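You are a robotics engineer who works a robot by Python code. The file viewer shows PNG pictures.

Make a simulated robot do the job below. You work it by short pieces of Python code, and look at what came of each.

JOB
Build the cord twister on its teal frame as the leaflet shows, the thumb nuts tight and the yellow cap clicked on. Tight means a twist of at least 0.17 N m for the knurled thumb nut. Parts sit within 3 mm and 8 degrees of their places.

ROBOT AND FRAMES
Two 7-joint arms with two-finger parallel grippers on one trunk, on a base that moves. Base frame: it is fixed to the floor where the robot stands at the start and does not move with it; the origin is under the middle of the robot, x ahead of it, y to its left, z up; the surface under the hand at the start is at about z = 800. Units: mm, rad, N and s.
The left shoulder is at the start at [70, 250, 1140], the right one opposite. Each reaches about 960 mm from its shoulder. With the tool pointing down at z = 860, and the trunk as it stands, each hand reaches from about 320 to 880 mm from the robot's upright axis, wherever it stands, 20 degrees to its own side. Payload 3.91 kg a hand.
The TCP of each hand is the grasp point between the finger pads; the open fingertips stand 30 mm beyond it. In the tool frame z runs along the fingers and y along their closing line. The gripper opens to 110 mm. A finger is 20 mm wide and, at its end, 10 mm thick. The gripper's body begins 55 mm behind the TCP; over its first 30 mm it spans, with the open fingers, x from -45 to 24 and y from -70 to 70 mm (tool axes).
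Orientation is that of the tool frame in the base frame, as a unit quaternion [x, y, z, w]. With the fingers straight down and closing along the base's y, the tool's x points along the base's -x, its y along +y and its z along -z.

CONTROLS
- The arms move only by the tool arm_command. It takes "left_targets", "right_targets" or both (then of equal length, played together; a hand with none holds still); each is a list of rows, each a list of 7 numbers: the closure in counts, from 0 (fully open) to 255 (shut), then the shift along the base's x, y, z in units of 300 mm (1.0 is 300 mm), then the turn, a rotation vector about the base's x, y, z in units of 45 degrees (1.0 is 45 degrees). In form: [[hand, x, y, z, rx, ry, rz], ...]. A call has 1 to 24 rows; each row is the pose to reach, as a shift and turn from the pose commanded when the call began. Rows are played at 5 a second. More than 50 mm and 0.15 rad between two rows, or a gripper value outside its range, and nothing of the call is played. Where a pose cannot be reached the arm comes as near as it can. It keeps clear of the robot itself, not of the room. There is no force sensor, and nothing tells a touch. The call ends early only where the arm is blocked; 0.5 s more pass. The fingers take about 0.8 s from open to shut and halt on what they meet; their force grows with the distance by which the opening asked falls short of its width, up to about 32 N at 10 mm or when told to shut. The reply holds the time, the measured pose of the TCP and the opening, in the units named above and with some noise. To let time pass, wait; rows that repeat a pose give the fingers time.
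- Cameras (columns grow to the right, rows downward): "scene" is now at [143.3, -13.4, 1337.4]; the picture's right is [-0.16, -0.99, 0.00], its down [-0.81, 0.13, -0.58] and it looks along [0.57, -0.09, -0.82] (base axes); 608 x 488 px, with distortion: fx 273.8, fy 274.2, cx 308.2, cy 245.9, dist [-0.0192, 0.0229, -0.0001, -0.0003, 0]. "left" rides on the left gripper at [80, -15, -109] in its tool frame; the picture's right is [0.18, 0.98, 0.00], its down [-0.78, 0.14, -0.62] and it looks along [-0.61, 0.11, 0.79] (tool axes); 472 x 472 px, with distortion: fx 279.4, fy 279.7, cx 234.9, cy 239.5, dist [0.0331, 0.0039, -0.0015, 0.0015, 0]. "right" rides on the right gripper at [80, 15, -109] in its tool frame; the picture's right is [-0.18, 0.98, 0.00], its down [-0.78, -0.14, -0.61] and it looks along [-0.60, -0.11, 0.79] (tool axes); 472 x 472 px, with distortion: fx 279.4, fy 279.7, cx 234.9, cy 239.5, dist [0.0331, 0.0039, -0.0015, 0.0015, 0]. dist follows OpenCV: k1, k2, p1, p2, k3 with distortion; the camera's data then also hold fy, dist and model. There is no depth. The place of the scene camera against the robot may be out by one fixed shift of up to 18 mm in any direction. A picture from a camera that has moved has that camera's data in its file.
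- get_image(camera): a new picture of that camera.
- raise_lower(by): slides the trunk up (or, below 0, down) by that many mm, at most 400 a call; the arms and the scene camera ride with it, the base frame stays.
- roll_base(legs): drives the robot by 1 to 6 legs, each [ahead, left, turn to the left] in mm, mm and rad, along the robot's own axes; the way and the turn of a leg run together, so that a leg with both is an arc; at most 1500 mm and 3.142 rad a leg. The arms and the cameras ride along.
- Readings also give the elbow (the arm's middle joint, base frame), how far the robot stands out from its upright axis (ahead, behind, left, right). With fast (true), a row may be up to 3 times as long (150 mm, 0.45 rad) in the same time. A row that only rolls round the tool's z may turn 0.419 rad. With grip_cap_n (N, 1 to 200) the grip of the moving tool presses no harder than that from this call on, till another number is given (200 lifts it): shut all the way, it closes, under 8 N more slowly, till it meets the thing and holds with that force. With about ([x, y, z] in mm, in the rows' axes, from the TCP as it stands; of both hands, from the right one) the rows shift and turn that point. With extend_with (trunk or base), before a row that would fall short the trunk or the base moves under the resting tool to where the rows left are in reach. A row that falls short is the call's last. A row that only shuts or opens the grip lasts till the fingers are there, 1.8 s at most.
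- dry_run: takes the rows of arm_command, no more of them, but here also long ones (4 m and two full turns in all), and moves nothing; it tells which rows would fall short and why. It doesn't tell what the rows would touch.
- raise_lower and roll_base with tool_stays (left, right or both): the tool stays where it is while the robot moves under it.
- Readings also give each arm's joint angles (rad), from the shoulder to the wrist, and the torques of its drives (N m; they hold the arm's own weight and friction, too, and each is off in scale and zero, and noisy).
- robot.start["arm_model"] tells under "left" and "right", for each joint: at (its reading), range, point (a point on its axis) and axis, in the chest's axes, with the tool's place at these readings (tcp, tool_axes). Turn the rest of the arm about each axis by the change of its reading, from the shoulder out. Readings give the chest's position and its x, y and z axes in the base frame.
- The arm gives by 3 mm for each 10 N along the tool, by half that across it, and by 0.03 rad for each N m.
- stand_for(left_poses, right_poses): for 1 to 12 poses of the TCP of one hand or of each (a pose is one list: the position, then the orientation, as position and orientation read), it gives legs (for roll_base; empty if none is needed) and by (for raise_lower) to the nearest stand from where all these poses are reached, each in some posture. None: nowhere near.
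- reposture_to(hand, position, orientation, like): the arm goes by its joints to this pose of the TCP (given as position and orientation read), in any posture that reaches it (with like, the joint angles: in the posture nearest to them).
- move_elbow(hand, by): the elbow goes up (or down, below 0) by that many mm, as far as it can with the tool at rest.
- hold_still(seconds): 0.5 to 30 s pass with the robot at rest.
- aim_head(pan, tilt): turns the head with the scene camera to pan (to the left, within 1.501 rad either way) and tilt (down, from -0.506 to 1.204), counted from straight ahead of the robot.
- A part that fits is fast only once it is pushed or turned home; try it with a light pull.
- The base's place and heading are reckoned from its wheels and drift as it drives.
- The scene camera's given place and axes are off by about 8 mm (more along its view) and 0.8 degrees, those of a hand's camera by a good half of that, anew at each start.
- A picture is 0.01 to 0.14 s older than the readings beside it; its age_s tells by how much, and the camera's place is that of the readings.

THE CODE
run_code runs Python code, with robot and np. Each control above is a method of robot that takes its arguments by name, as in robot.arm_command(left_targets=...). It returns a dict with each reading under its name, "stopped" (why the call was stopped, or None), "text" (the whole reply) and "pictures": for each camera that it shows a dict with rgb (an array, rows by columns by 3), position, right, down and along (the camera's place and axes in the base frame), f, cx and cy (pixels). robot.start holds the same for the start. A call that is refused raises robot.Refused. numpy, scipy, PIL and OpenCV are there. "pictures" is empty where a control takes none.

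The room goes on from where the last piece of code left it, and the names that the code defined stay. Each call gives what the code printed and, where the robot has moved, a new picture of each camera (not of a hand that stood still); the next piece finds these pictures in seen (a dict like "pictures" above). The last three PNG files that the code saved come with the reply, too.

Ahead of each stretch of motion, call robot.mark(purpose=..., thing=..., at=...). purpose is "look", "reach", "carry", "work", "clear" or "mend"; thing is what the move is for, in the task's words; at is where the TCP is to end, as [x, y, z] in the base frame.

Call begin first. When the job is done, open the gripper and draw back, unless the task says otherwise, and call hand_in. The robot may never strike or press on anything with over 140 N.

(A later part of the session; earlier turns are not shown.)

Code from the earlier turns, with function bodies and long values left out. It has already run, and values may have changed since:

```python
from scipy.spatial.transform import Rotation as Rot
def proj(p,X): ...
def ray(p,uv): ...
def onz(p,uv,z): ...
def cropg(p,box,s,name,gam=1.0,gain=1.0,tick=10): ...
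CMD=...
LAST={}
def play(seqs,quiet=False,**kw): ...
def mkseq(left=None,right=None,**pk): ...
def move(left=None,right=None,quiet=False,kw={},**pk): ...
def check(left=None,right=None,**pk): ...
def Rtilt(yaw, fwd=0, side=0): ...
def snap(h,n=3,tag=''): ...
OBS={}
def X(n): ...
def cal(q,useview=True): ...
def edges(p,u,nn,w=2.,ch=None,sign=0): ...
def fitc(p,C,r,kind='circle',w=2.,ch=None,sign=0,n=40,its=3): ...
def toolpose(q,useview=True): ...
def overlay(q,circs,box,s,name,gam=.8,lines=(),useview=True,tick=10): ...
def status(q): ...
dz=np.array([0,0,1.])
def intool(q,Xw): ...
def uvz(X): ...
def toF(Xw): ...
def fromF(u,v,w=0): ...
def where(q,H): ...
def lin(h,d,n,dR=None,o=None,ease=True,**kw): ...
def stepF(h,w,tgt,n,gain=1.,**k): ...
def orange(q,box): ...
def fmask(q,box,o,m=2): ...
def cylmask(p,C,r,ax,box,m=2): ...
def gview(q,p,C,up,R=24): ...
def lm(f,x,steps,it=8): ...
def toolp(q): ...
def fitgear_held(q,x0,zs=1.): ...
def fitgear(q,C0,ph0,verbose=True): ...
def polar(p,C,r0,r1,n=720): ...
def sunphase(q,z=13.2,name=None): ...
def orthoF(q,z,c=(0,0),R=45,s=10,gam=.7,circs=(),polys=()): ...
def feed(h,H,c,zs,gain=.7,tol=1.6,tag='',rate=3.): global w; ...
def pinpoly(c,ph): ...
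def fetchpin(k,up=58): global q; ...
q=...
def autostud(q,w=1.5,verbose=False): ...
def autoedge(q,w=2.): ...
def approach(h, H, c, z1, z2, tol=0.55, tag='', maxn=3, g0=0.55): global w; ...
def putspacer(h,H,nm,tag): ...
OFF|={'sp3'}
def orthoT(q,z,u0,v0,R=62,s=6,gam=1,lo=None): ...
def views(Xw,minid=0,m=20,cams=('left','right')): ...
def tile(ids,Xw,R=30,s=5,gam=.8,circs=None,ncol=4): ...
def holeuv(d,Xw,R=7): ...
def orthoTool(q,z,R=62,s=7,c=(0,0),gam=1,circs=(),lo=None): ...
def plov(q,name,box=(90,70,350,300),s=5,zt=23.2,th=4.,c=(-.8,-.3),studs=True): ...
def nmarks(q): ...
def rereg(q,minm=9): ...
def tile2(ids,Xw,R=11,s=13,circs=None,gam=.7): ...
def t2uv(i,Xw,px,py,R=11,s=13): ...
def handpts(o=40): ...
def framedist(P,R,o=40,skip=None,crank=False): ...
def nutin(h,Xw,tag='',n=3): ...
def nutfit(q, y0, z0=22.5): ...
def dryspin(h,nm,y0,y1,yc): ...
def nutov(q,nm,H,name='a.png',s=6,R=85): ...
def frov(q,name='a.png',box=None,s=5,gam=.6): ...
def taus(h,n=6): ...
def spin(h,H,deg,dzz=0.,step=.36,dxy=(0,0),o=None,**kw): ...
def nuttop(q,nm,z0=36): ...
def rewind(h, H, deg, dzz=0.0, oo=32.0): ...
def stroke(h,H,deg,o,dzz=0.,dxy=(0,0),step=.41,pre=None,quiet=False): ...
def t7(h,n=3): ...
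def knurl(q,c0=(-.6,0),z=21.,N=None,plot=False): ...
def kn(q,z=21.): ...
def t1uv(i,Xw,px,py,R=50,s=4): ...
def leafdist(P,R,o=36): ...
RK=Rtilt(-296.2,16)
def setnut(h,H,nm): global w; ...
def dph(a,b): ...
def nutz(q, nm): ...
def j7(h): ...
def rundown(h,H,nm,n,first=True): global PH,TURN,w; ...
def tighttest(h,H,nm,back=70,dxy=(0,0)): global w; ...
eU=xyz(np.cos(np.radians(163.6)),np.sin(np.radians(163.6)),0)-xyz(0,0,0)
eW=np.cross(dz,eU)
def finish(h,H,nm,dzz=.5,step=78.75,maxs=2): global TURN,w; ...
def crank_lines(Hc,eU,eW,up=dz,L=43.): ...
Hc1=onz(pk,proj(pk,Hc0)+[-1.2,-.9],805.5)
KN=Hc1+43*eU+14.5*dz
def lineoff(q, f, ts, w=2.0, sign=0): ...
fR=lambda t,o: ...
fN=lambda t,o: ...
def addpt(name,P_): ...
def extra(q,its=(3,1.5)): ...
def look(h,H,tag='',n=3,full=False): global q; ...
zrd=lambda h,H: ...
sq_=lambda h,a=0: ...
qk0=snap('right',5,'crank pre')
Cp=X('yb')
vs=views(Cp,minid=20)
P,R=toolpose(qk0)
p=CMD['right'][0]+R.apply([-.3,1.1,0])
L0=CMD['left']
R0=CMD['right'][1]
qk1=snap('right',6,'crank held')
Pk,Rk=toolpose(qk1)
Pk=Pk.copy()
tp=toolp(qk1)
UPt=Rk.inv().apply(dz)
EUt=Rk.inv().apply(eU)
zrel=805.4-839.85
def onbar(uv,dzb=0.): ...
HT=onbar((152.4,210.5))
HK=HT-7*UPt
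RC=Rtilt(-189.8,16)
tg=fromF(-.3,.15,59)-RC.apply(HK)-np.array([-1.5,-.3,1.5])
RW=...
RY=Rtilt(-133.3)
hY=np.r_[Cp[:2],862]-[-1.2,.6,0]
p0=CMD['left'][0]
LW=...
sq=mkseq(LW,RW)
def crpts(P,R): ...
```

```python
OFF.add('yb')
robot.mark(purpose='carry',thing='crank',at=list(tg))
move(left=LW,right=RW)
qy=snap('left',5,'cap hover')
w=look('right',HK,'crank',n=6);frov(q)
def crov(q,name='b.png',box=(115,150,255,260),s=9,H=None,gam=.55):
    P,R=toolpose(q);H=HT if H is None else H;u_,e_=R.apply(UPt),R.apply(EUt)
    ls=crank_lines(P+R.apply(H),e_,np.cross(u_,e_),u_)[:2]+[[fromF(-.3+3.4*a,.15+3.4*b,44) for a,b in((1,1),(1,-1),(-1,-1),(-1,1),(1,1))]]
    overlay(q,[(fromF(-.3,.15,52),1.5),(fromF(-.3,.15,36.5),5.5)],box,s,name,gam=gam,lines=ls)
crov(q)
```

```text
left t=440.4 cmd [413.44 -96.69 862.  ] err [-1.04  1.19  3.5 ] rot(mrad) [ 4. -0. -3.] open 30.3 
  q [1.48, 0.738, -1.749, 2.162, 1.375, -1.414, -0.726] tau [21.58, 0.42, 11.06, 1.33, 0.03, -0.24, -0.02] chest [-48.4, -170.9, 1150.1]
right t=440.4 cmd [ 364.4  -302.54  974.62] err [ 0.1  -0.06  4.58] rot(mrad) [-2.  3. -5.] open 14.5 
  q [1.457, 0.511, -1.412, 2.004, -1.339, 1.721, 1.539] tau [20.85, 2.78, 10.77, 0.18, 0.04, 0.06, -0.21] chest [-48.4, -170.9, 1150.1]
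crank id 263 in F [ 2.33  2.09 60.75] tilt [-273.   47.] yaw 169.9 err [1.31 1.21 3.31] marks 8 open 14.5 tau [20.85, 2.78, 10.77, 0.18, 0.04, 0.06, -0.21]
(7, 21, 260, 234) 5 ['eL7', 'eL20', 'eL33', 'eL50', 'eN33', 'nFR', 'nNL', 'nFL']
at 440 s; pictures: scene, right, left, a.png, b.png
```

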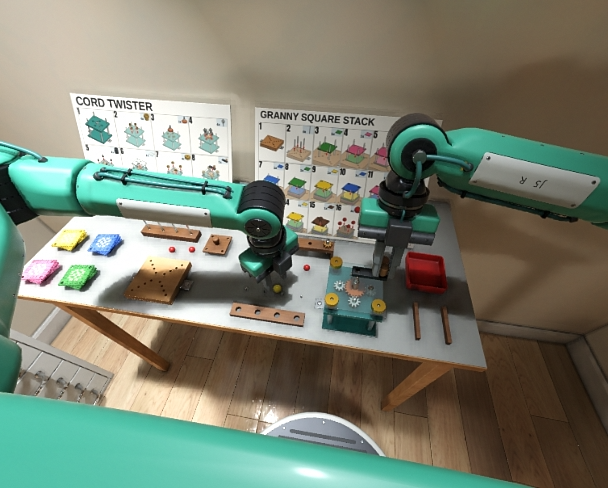

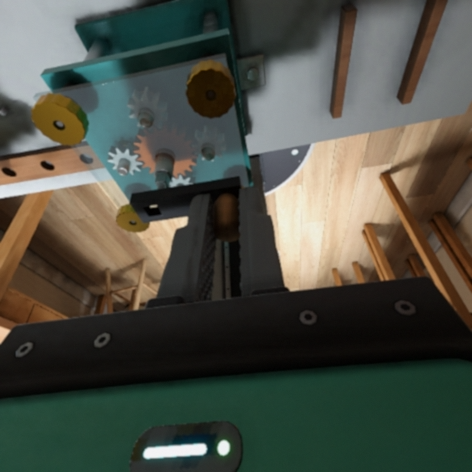

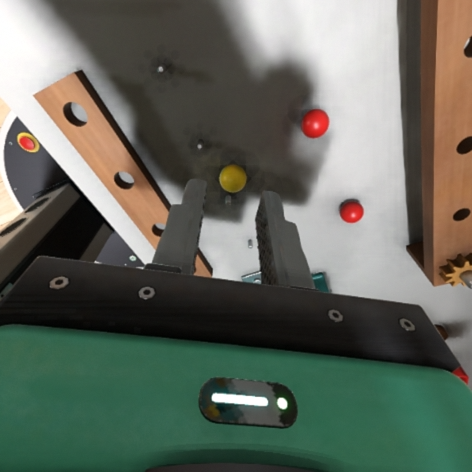

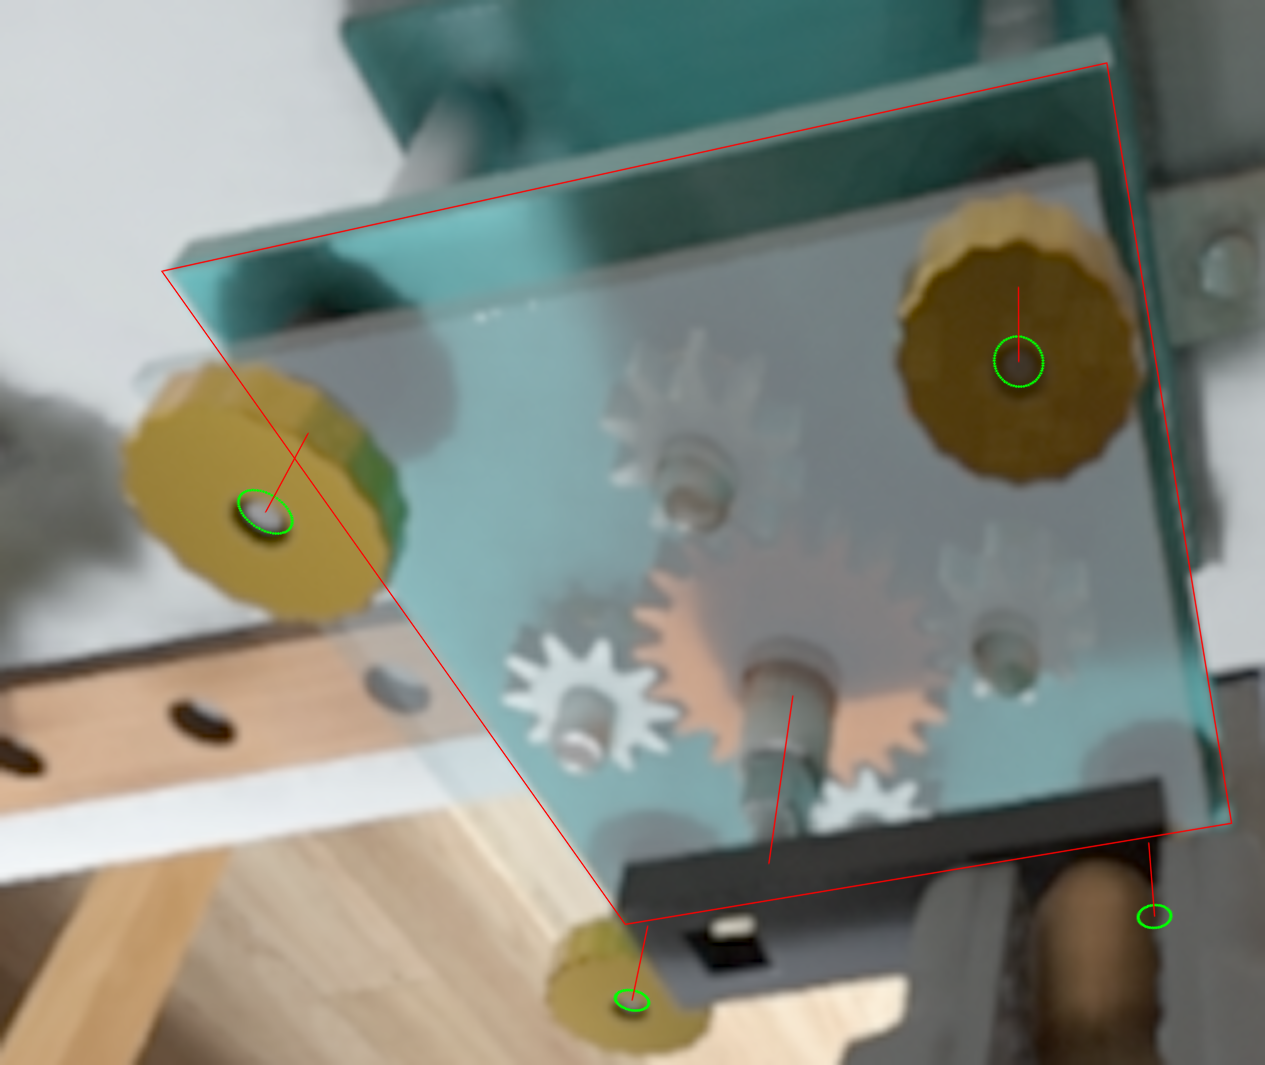

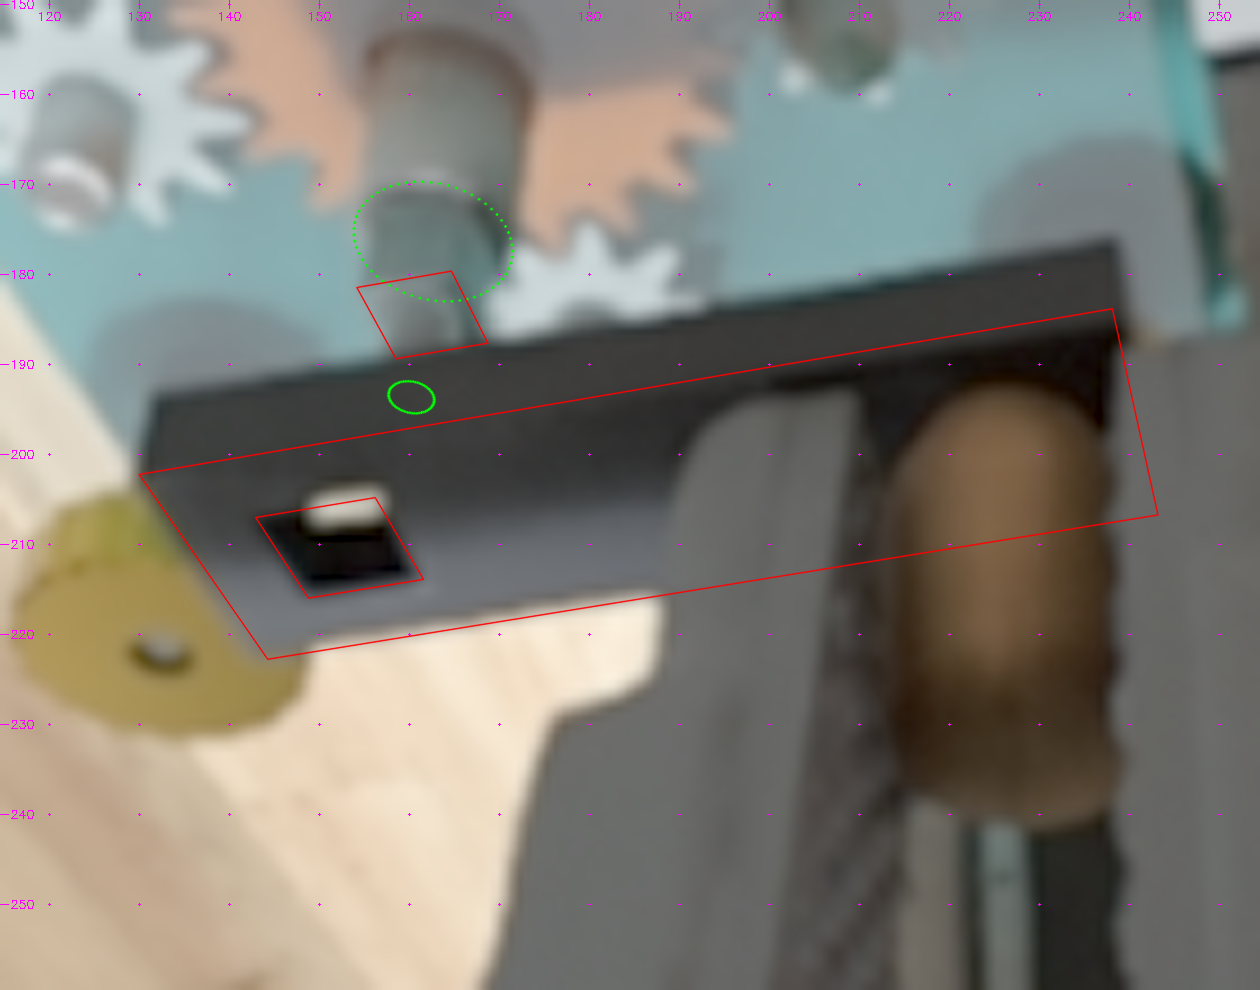

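```python
from scipy.optimize import least_squares
EWt=np.cross(UPt,EUt)
def seg(q,A,B,n=8,w=2.,sign=0):
    p=toolp(q);U=proj(p,A+np.linspace(0,1,n)[:,None]*(B-A));tt=U[-1]-U[0];tt/=np.linalg.norm(tt);nn=np.array([tt[1],-tt[0]]);d,g=edges(p,U,np.tile(nn,(n,1)),w,sign=sign);return (U+nn*d[:,None])[g>4],d,g
cf=lambda a,b,c=0,H=None:(HT if H is None else H)+a*EUt+b*EWt+c*UPt
print('camera in crank axes',[round((toolp(q)['position']-HT)@e,1) for e in(EUt,EWt,UPt)])
sg=np.sign((toolp(q)['position']-HT)@EWt)
E={'nearbot':((-7,9*sg,-7),(48,9*sg,-7)),'fartop':((-4,-9*sg,0),(12,-9*sg,0)),'endtop':((-9,5*sg,0),(-9,-7*sg,0)),'knobend':((51.3,9*sg,-6),(51.3,9*sg,-1.5)),'holefar':((-2.5,-3.9*sg,0),(2.5,-3.9*sg,0)),'holenear':((-.3,3.9*sg,0),(3,3.9*sg,0)),'holeR':((3.9,0,0),(3.9,-2.8*sg,0)),'holeL':((-3.9,2*sg,0),(-3.9,-2.8*sg,0)),'holebotfar':((-2.8,-3.9*sg,-7),(.5,-3.9*sg,-7)),'neartop':((30,9*sg,0),(48,9*sg,0))}
for k,(a,b) in E.items():
    U,d,g=seg(q,cf(*a),cf(*b),8,2.2);Xs=np.array([onbar(u,a[2]) for u in U]) if k!='knobend' else None
    if Xs is not None and len(Xs): print(k,np.c_[(Xs-HT)@EUt,(Xs-HT)@EWt].round(2).tolist(),g.round().min())
    else: print(k,d.round(2))
```

```text
camera in crank axes [np.float64(60.9), np.float64(110.4), np.float64(110.8)]
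nearbot [[-6.99, 9.04], [0.86, 9.0], [8.69, 8.91], [16.53, 8.8], [24.32, 8.41], [32.2, 8.39], [40.09, 8.48], [47.97, 8.32]] 24.0
fartop [[-3.85, -8.52], [-1.61, -8.64], [0.68, -8.64], [2.95, -8.67], [5.17, -8.9], [7.5, -8.73], [9.79, -8.68], [12.06, -8.76]] 102.0
endtop [[-9.58, 4.71], [-9.62, 2.97], [-9.61, 1.26], [-9.7, -0.51], [-9.8, -2.28], [-9.73, -3.96], [-9.83, -5.73], [-9.75, -7.41]] 18.0
knobend [1.55 1.57 1.7  1.78 1.81 1.92 1.97 2.01]
holefar [[-2.47, -3.81], [-1.74, -3.76], [-1.03, -3.75], [-0.32, -3.77], [0.36, -3.9], [1.07, -3.91], [1.8, -3.86], [2.52, -3.81]] 46.0
holenear [[-0.69, 2.66], [0.38, 4.56], [0.85, 4.58], [1.32, 4.56], [1.17, 2.52], [1.61, 2.44], [2.73, 4.56], [3.2, 4.57]] 55.0
holeR [[3.81, -0.04], [3.75, -0.47], [3.76, -0.87], [3.74, -1.27], [3.69, -1.7], [3.65, -2.11], [3.72, -2.48], [3.81, -2.84]] 25.0
holeL [[-4.07, 1.92], [-4.13, 1.2], [-4.08, 0.54], [-4.08, -0.15], [-4.06, -0.82], [-4.09, -1.53], [-4.06, -2.19], [-3.97, -2.84]] 19.0
holebotfar [[-2.9, -4.24], [-2.46, -4.32], [-2.01, -4.4], [-1.56, -4.48], [-1.11, -4.55], [-0.64, -4.57], [-0.16, -4.55], [0.35, -4.41]] 50.0
neartop [[29.87, 8.13], [32.48, 8.37], [35.08, 8.48], [37.63, 8.25], [40.21, 8.22], [42.79, 8.22], [45.36, 8.04], [47.95, 8.15]] 5.0
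at 440 s; pictures: none, as the robot has not moved
```

```python
HT=cf(-.17,.2);EUt=Rot.from_rotvec(UPt*np.radians(-.7)).apply(EUt);EWt=np.cross(UPt,EUt);HK=HT-7*UPt
def crstat(q):
    P,R=toolpose(q);u_=R.apply(UPt);e_=toF(P+R.apply(EUt))-toF(P);print('   crank up',(u_[:2]*1000).round(0),'angle off -v %.2f'%np.degrees(np.arctan2(e_[0],-e_[1])));return u_,np.arctan2(e_[0],-e_[1])
w=toF(where(q,HK));u_,a_=crstat(q);print(w)
cS=(-.3,0.)
rv=np.array([0,0,-a_])+np.cross(u_,dz)*.7;Rn=Rot.from_rotvec(rv)*CMD['right'][1];comp=CMD['right'][1].apply(HK)-Rn.apply(HK)
d=np.array([cS[0]-w[0],cS[1]-w[1],55-w[2]])*[.6,.6,1]
lin('right',fromF(*d)-fromF(0,0,0)+comp,3,dR=rv,ease=False,quiet=True);w=look('right',HK,'crank',n=6);crstat(q);crov(q)
```

```text
crank up [ 1. -6.] angle off -v -0.81
[ 2.53  2.26 60.75]
crank id 264 in F [ 0.58 -1.19 53.24] tilt [-274.   43.] yaw 171.0 err [ 0.93 -1.01  1.33] marks 8 open 14.5 tau [19.48, 2.38, 10.15, -0.12, -0.01, -0.04, -0.31]
   crank up [ 1. -7.] angle off -v 0.29
at 441 s; pictures: scene, right, b.png
```

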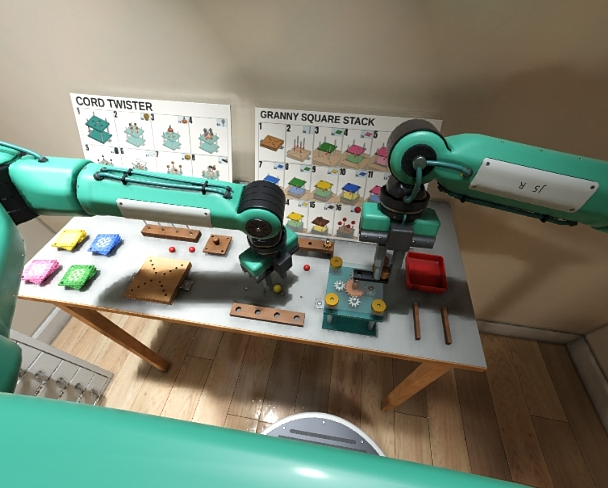

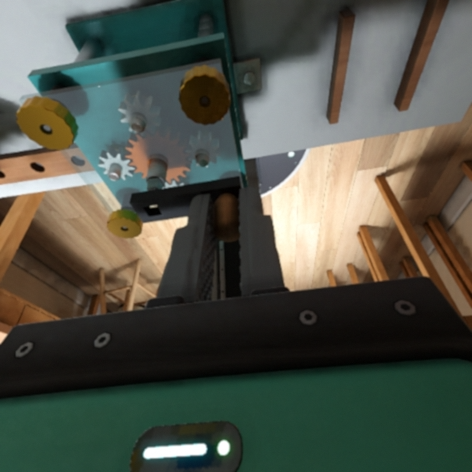

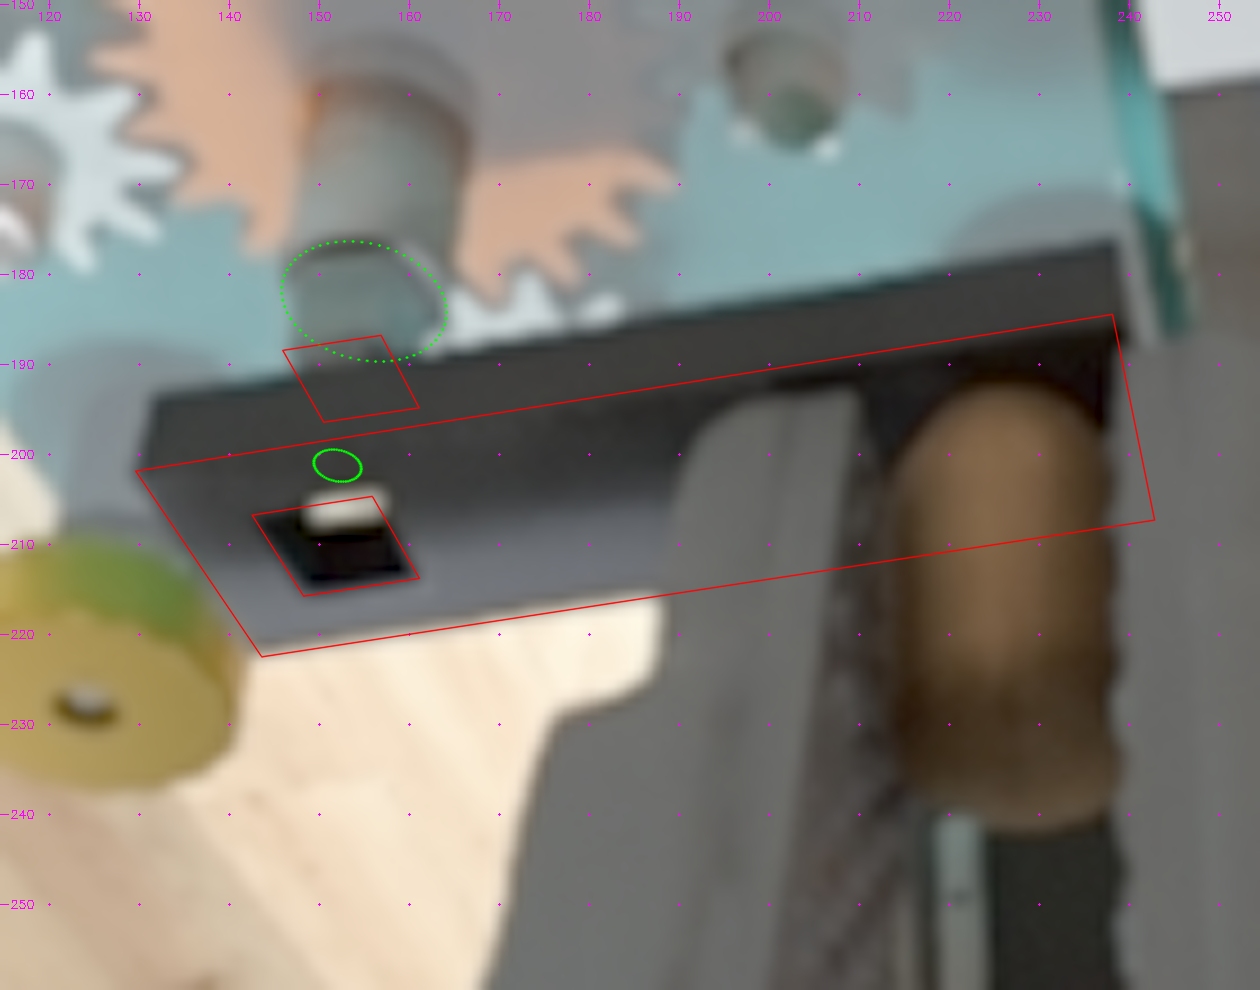

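```python
stepF('right',w,[cS[0],cS[1],52.3],2,gain=.65);w=look('right',HK,'crank',n=5)
if np.hypot(w[0]-cS[0],w[1]-cS[1])<1.2:
    ok=feed('right',HK,cS,[47],gain=.65,tag='crank',rate=2.,tol=1.8)
crstat(q);crov(q);print(zrd('right',HK))
```

```text
crank id 265 in F [ 0.28 -0.58 52.48] tilt [-275.   41.] yaw 171.0 err [ 1.23 -1.13  1.6 ] marks 8 open 14.5 tau [19.6, 1.83, 10.17, -0.02, 0.09, 0.05, -0.23]
crank id 266 in F [-0.55 -1.21 46.44] tilt [-276.   43.] yaw 171.0 err [ 0.6  -2.12  0.96] marks 7 open 14.5 tau [19.69, 1.42, 9.94, -0.71, -0.01, -0.15, -0.35]
   crank up [ 3. -6.] angle off -v 0.23
[-1.25 -1.91 46.12]
at 443 s; pictures: scene, right, b.png
```

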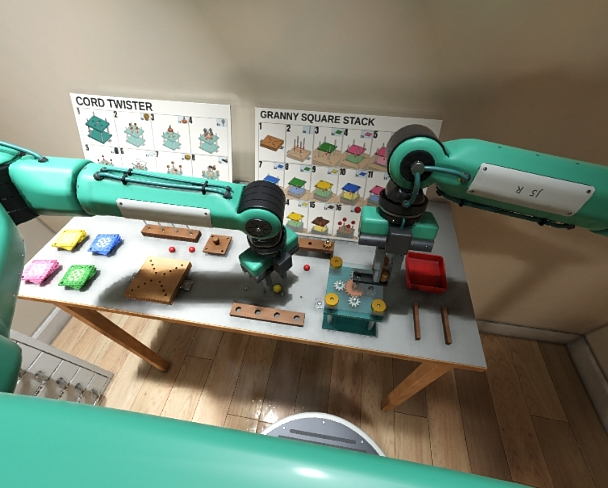

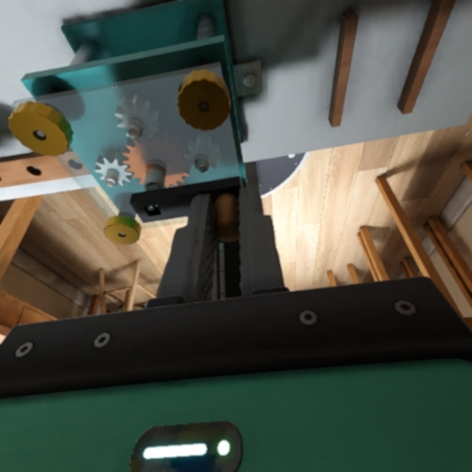

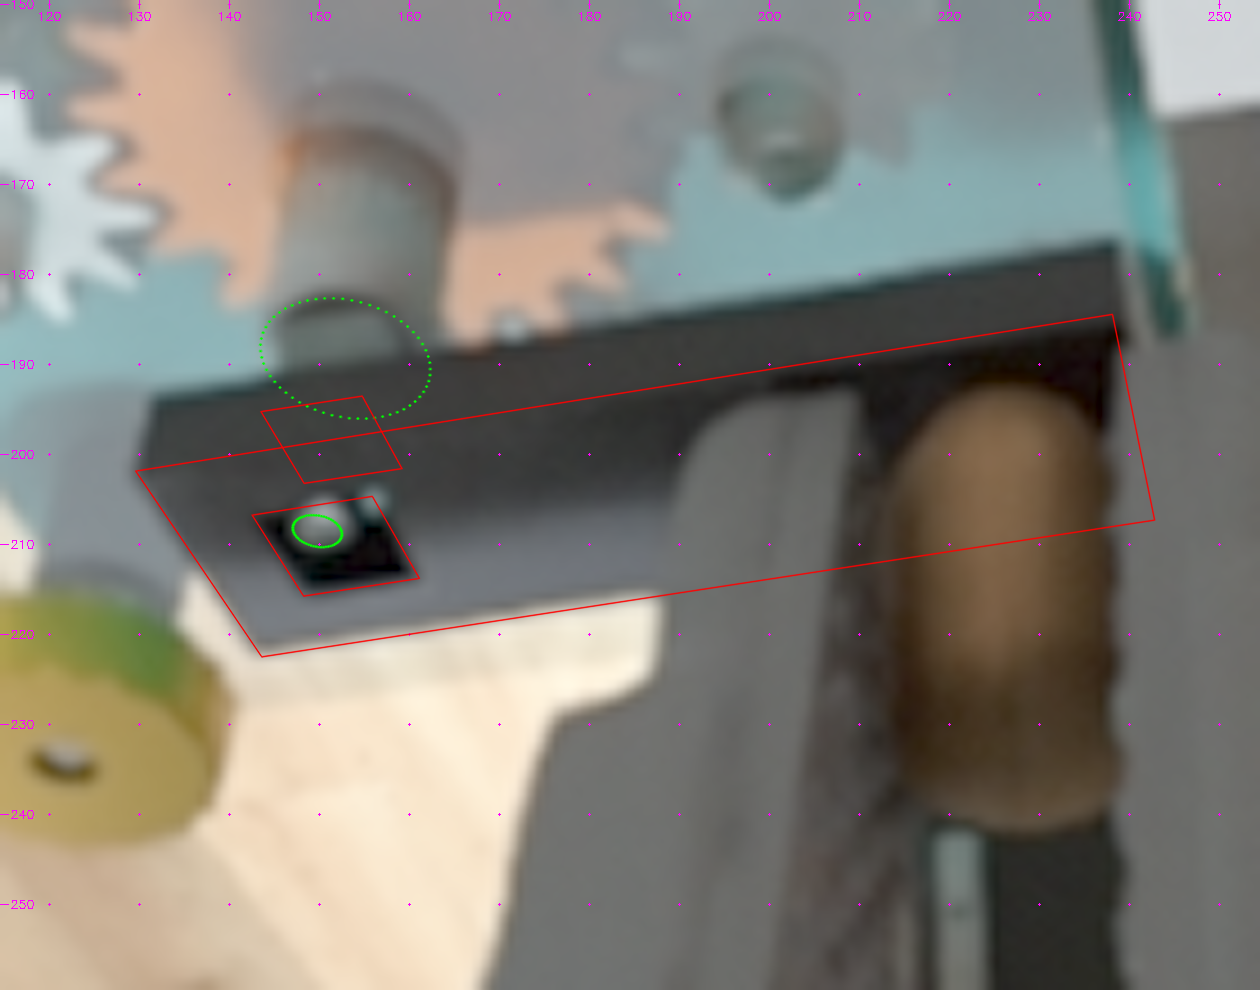

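```python
cS=(-.3,-.35)
stepF('right',w,[cS[0],cS[1],45.8],2,gain=.85);w=look('right',HK,'crank',n=5)
if np.hypot(w[0]-cS[0],w[1]-cS[1])<.65:
    ok=feed('right',HK,cS,[42],gain=.7,tag='crank',rate=1.5,tol=1.5)
crstat(q);crov(q);print(zrd('right',HK))
```

```text
crank id 267 in F [-0.45 -0.26 46.48] tilt [-274.   41.] yaw 171.0 err [ 0.49 -1.81  1.73] marks 7 open 14.5 tau [20.16, 1.51, 10.36, -0.63, 0.04, -0.04, -0.18]
crank id 268 in F [-0.07  0.06 41.77] tilt [-275.   41.] yaw 171.0 err [ 0.84 -1.48  1.49] marks 7 open 14.5 tau [19.98, 1.96, 10.26, -0.24, 0.0, -0.05, -0.17]
   crank up [ 2. -5.] angle off -v 0.26
[-2.25  0.24 40.72]
at 445 s; pictures: scene, right, b.png
```

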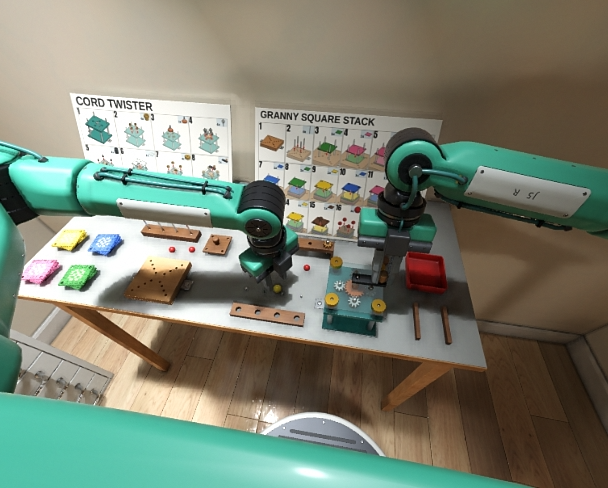

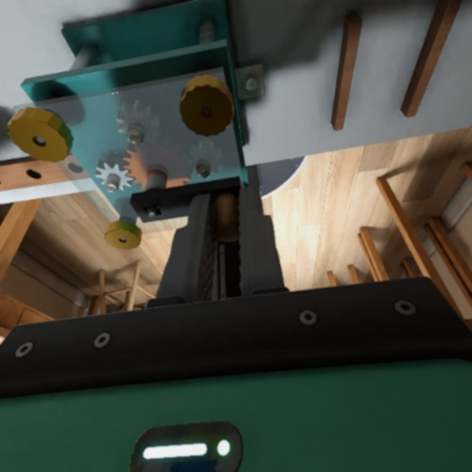

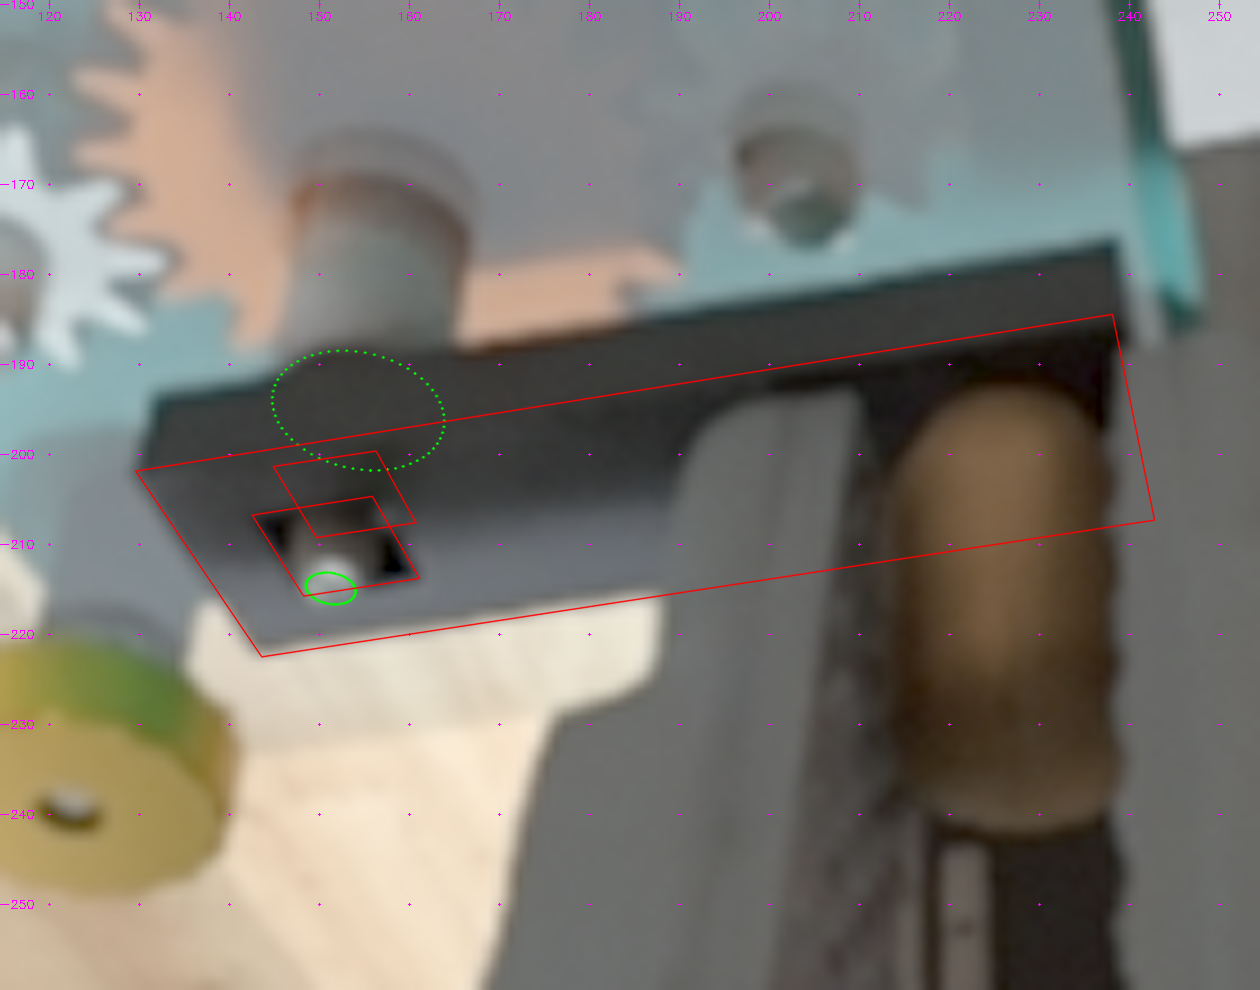

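```python
ok=feed('right',HK,cS,[38.5,35.3],gain=.5,tag='crank',rate=1.6,tol=1.3)
crstat(q);crov(q);print(zrd('right',HK))
```

```text
crank id 269 in F [-0.    0.53 38.05] tilt [-273.   41.] yaw 171.0 err [ 1.05 -0.87  1.02] marks 8 open 14.5 tau [20.39, 1.37, 9.64, -0.05, 0.05, -0.04, -0.31]
crank id 270 in F [ 0.12 -0.05 36.34] tilt [-274.   43.] yaw 171.0 err [ 1.31 -1.12  1.99] marks 8 open 14.5 tau [18.38, 2.55, 10.4, -0.33, -0.13, -0.05, -0.32]
   crank up [ 0. -7.] angle off -v 0.25
[-1.87 -0.   36.61]
at 446 s; pictures: scene, right, b.png
```

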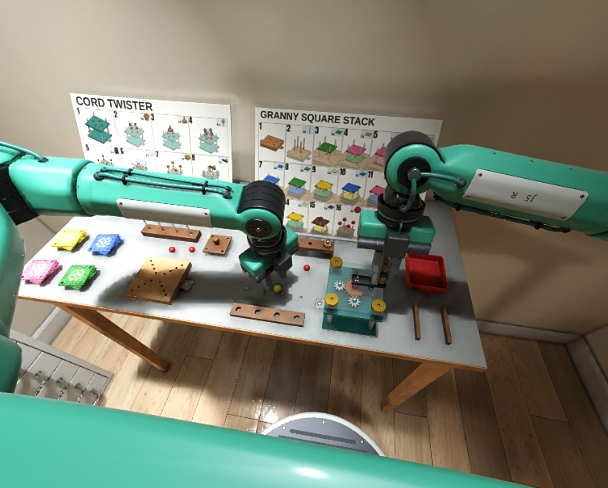

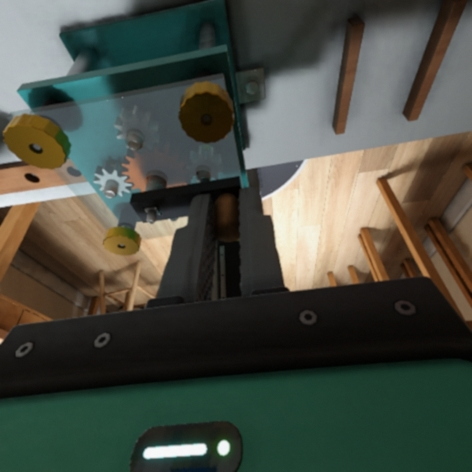

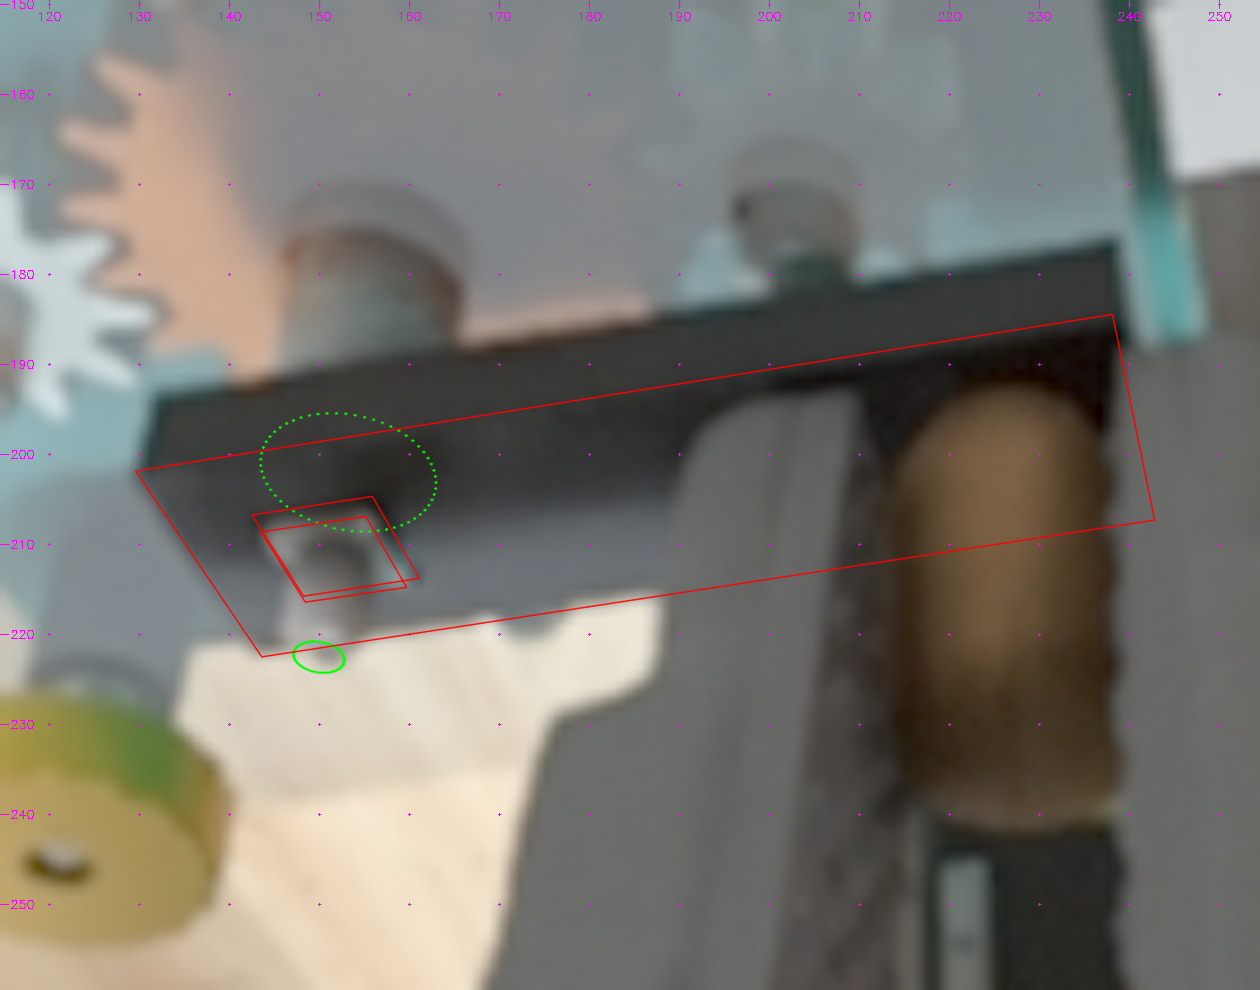

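```python
stepF('right',w,[w[0],w[1],w[2]-1.6],2,gain=0);w=look('right',HK,'pressed',n=5);crstat(q);crov(q,'a.png')
qy=snap('left',6,'cap hover');rereg(qy);status(qy)
p=cal(qy);uv,x,inl=fitc(p,Cp,9.,'ball',3.);print(uv,x,inl,[k[1] for k in OBS if k[0]==qy['id']])
cropg(qy,(185,130,285,220),10,'b.png',gam=.6);
```

```text
pressed id 271 in F [ 0.13  0.14 36.26] tilt [-272.   51.] yaw 171.2 err [ 1.3  -1.27  3.14] marks 8 open 14.5 tau [17.35, 2.83, 8.26, -0.84, -0.49, 0.15, -0.2]
   crank up [ -2. -15.] angle off -v 0.31
id 272 TCP [411.97 -95.83 864.91] z-axis [    1.8     3.4 -1000. ] yaw -133.5 | err [-1.47  0.86  2.91] [ 3.4 -1.8 -3.4] rd-err [0.03 0.33 0.69]
[232.53 177.91] [-0.18  0.28 -0.04] 0.9 ['rb3', 'rb4']
at 447 s; pictures: scene, a.png, b.png
```

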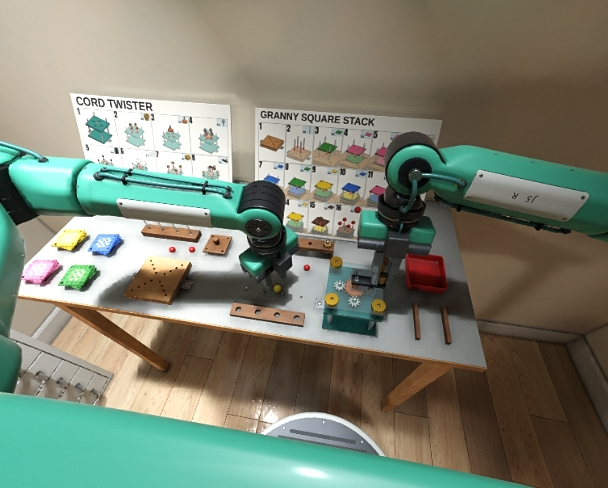

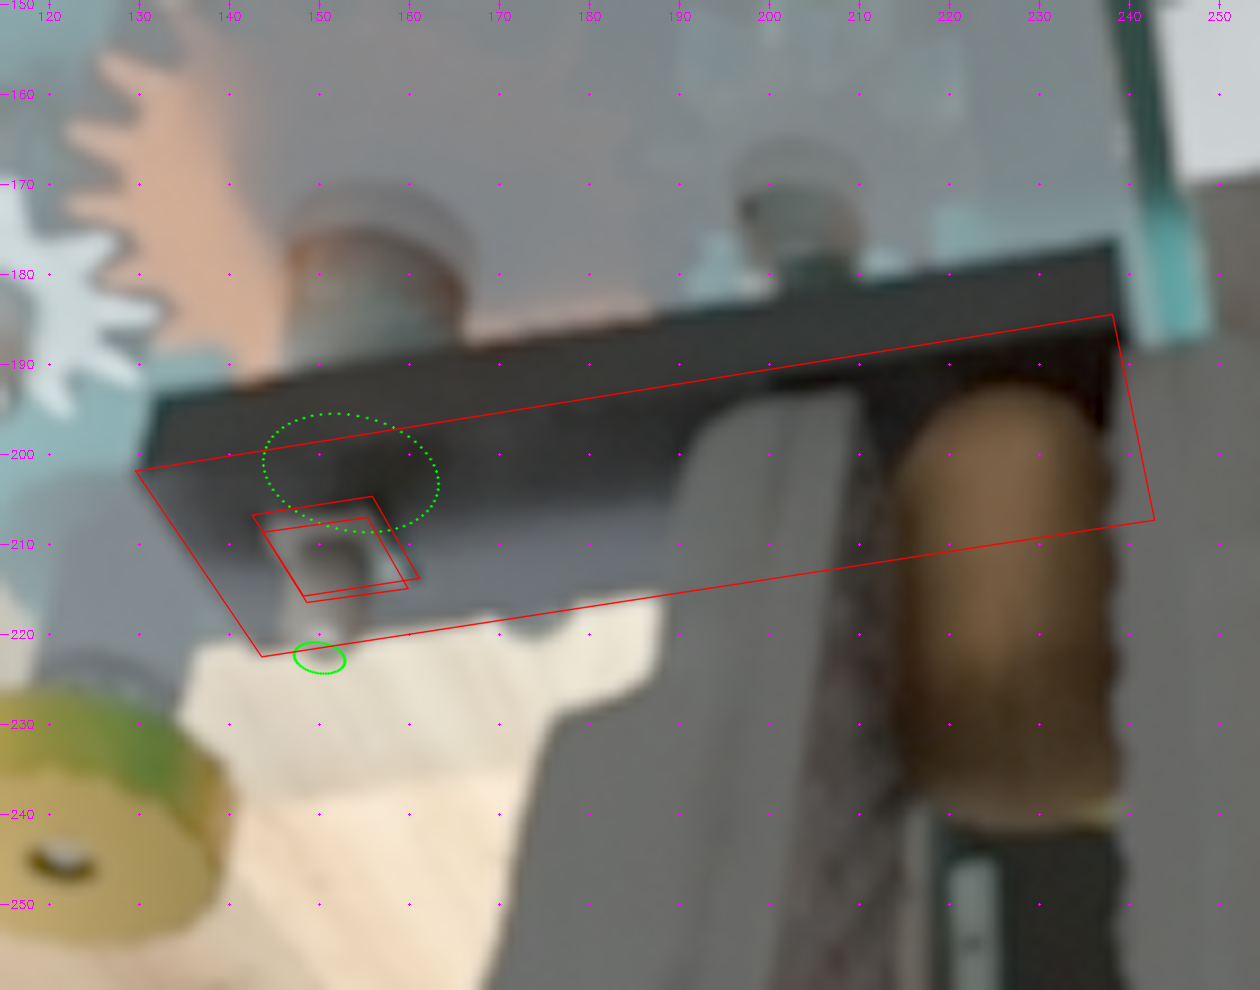

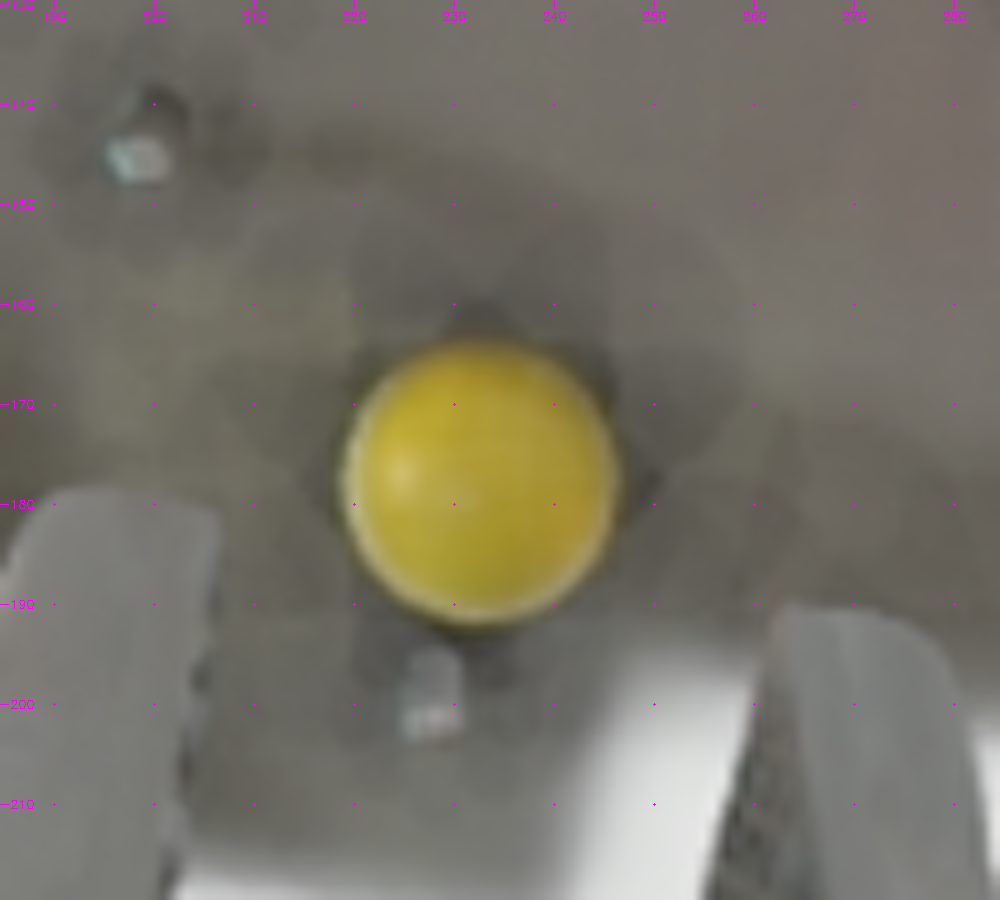

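```python
robot.mark(purpose='clear',thing='crank',at=list(CMD['right'][0]+60*dz))
p=CMD['right'][0]+1.6*dz;R0=CMD['right'][1]
play({'right':[(p,R0,4.),(p,R0,28.),(p,R0,28.)]},quiet=True)
w=look('right',HK,'released',n=5)
e0=fromF(0,-1)-fromF(0,0)
overlay(q,[],(115,150,275,260),8,'a.png',gam=.55,lines=crank_lines(fromF(0,0,43.3),e0,np.cross(dz,e0)));
```

```text
released id 273 in F [ 0.14  0.28 34.21] tilt [-275.   41.] yaw 171.1 err [ 1.53 -0.75 -0.1 ] marks 7 open 28.2 tau [20.89, 1.51, 9.92, -1.01, 0.03, 0.12, -0.22]
at 448 s; pictures: scene, right, a.png
```

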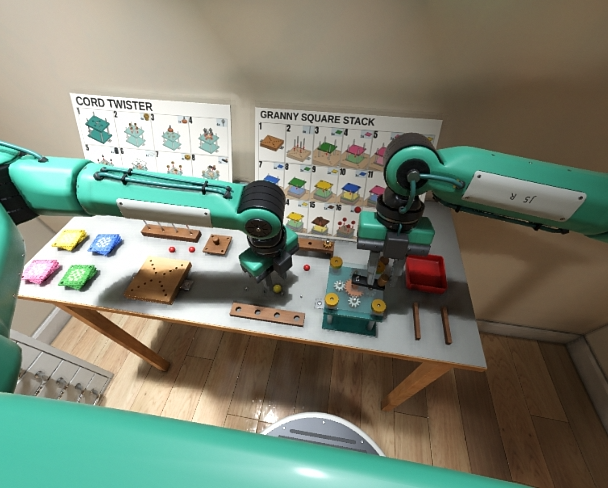

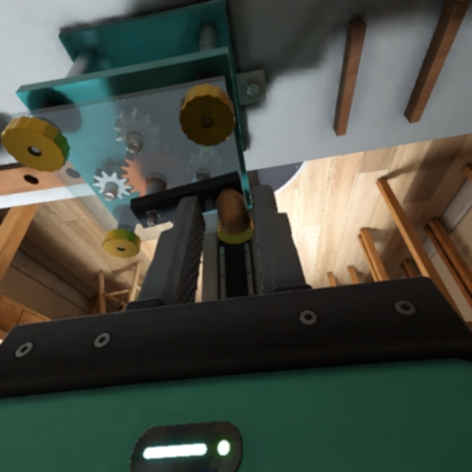

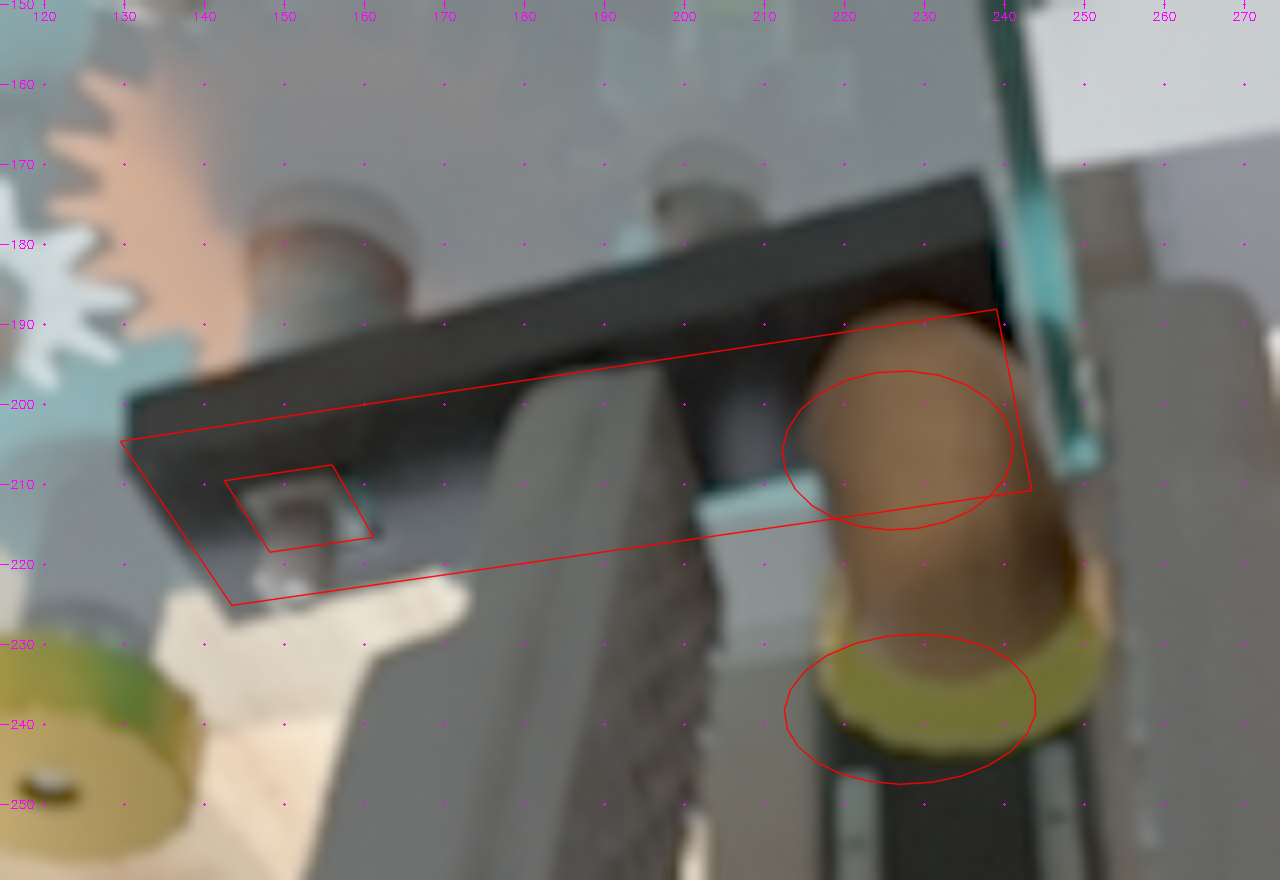

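```python
pY=cal(qy);Cp1=onz(pY,uv if False else (232.53,177.91),804.4);t=intool(qy,Cp1);print('cap in tool',t)
P,R=toolpose(qy);dL_=R.apply([t[0]*.7,t[1]*.7,0])*[1,1,0]-(t[2]-27.6-.6)*dz
p0=CMD['right'][0];park=fromF(55,-195,165)
RW=[dict(p=p0-RC.apply([0,0,32]),o=28,v=90),dict(p=p0+[20,-30,62],R=Rtilt(-196,16)),dict(p=park,R=Rtilt(-232,16),o=28)]
LW=[dict(p=CMD['left'][0]+dL_,o=27,v=30)]
r=check(left=LW,right=RW)
if 'every row' in r['text']:
    robot.mark(purpose='reach',thing='yellow cap',at=list(CMD['left'][0]+dL_))
    move(left=LW,right=RW)
    qy=snap('left',5,'cap in');rereg(qy);status(qy);p=cal(qy);uv,x,inl=fitc(p,Cp1,9.,'ball',4.);print(uv,x,inl,[k[1] for k in OBS if k[0]==qy['id']],intool(qy,onz(p,uv,804.4)),LAST['left_position'])
    cropg(qy,(185,150,285,240),8,'b.png',gam=.6)
    w=look('right',HK,'park',n=5);frov(q)
```

```text
cap in tool [-0.39  0.35 60.51]
9 rows: every row is in reach
left t=450.8 cmd [413.43 -97.05 829.69] err [-2.43  0.05  2.41] rot(mrad) [ 5.  4. -3.] open 27.7 
  q [1.422, 0.728, -1.778, 2.129, 1.311, -1.375, -0.733] tau [21.58, 0.98, 10.8, 2.04, -0.07, -0.21, -0.07] chest [-47.8, -172.3, 1151.7]
right t=450.8 cmd [ 384.51 -460.46 1040.98] err [-1.71 -0.04 -0.68] rot(mrad) [ 3. -2. -3.] open 28.2 
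  q [1.515, 0.941, -1.299, 2.016, -1.232, 1.707, 1.88] tau [18.06, 2.04, 10.91, -1.41, 0.02, -0.28, -0.13] chest [-47.8, -172.3, 1151.7]
id 274 TCP [412.8  -96.39 832.08] z-axis [   -5.7     3.8 -1000. ] yaw -133.48 | err [-0.63  0.66  2.39] [ 3.8  5.7 -3.2] rd-err [-1.8  -0.61  0.02]
[230.29 202.87] [-0.36 -0.09  0.26] 0.9 ['rb3', 'rb4'] [-0.27 -0.74 27.68] [411.0, -97.0, 832.1]
park id 275 in F [  79.24 -157.91  123.48] tilt [-168.  218.] yaw 127.9 err [-0.09  0.11 -0.43] marks 8 open 28.2 tau [18.06, 2.04, 10.91, -1.41, 0.02, -0.28, -0.13]
(105, 176, 230, 275) 5 ['rb2', 'rb3', 'rb4', 'eN50', 'pR-40', 'pR40', 'pR48', 'disc']
at 451 s; pictures: scene, right, left, b.png, a.png
```

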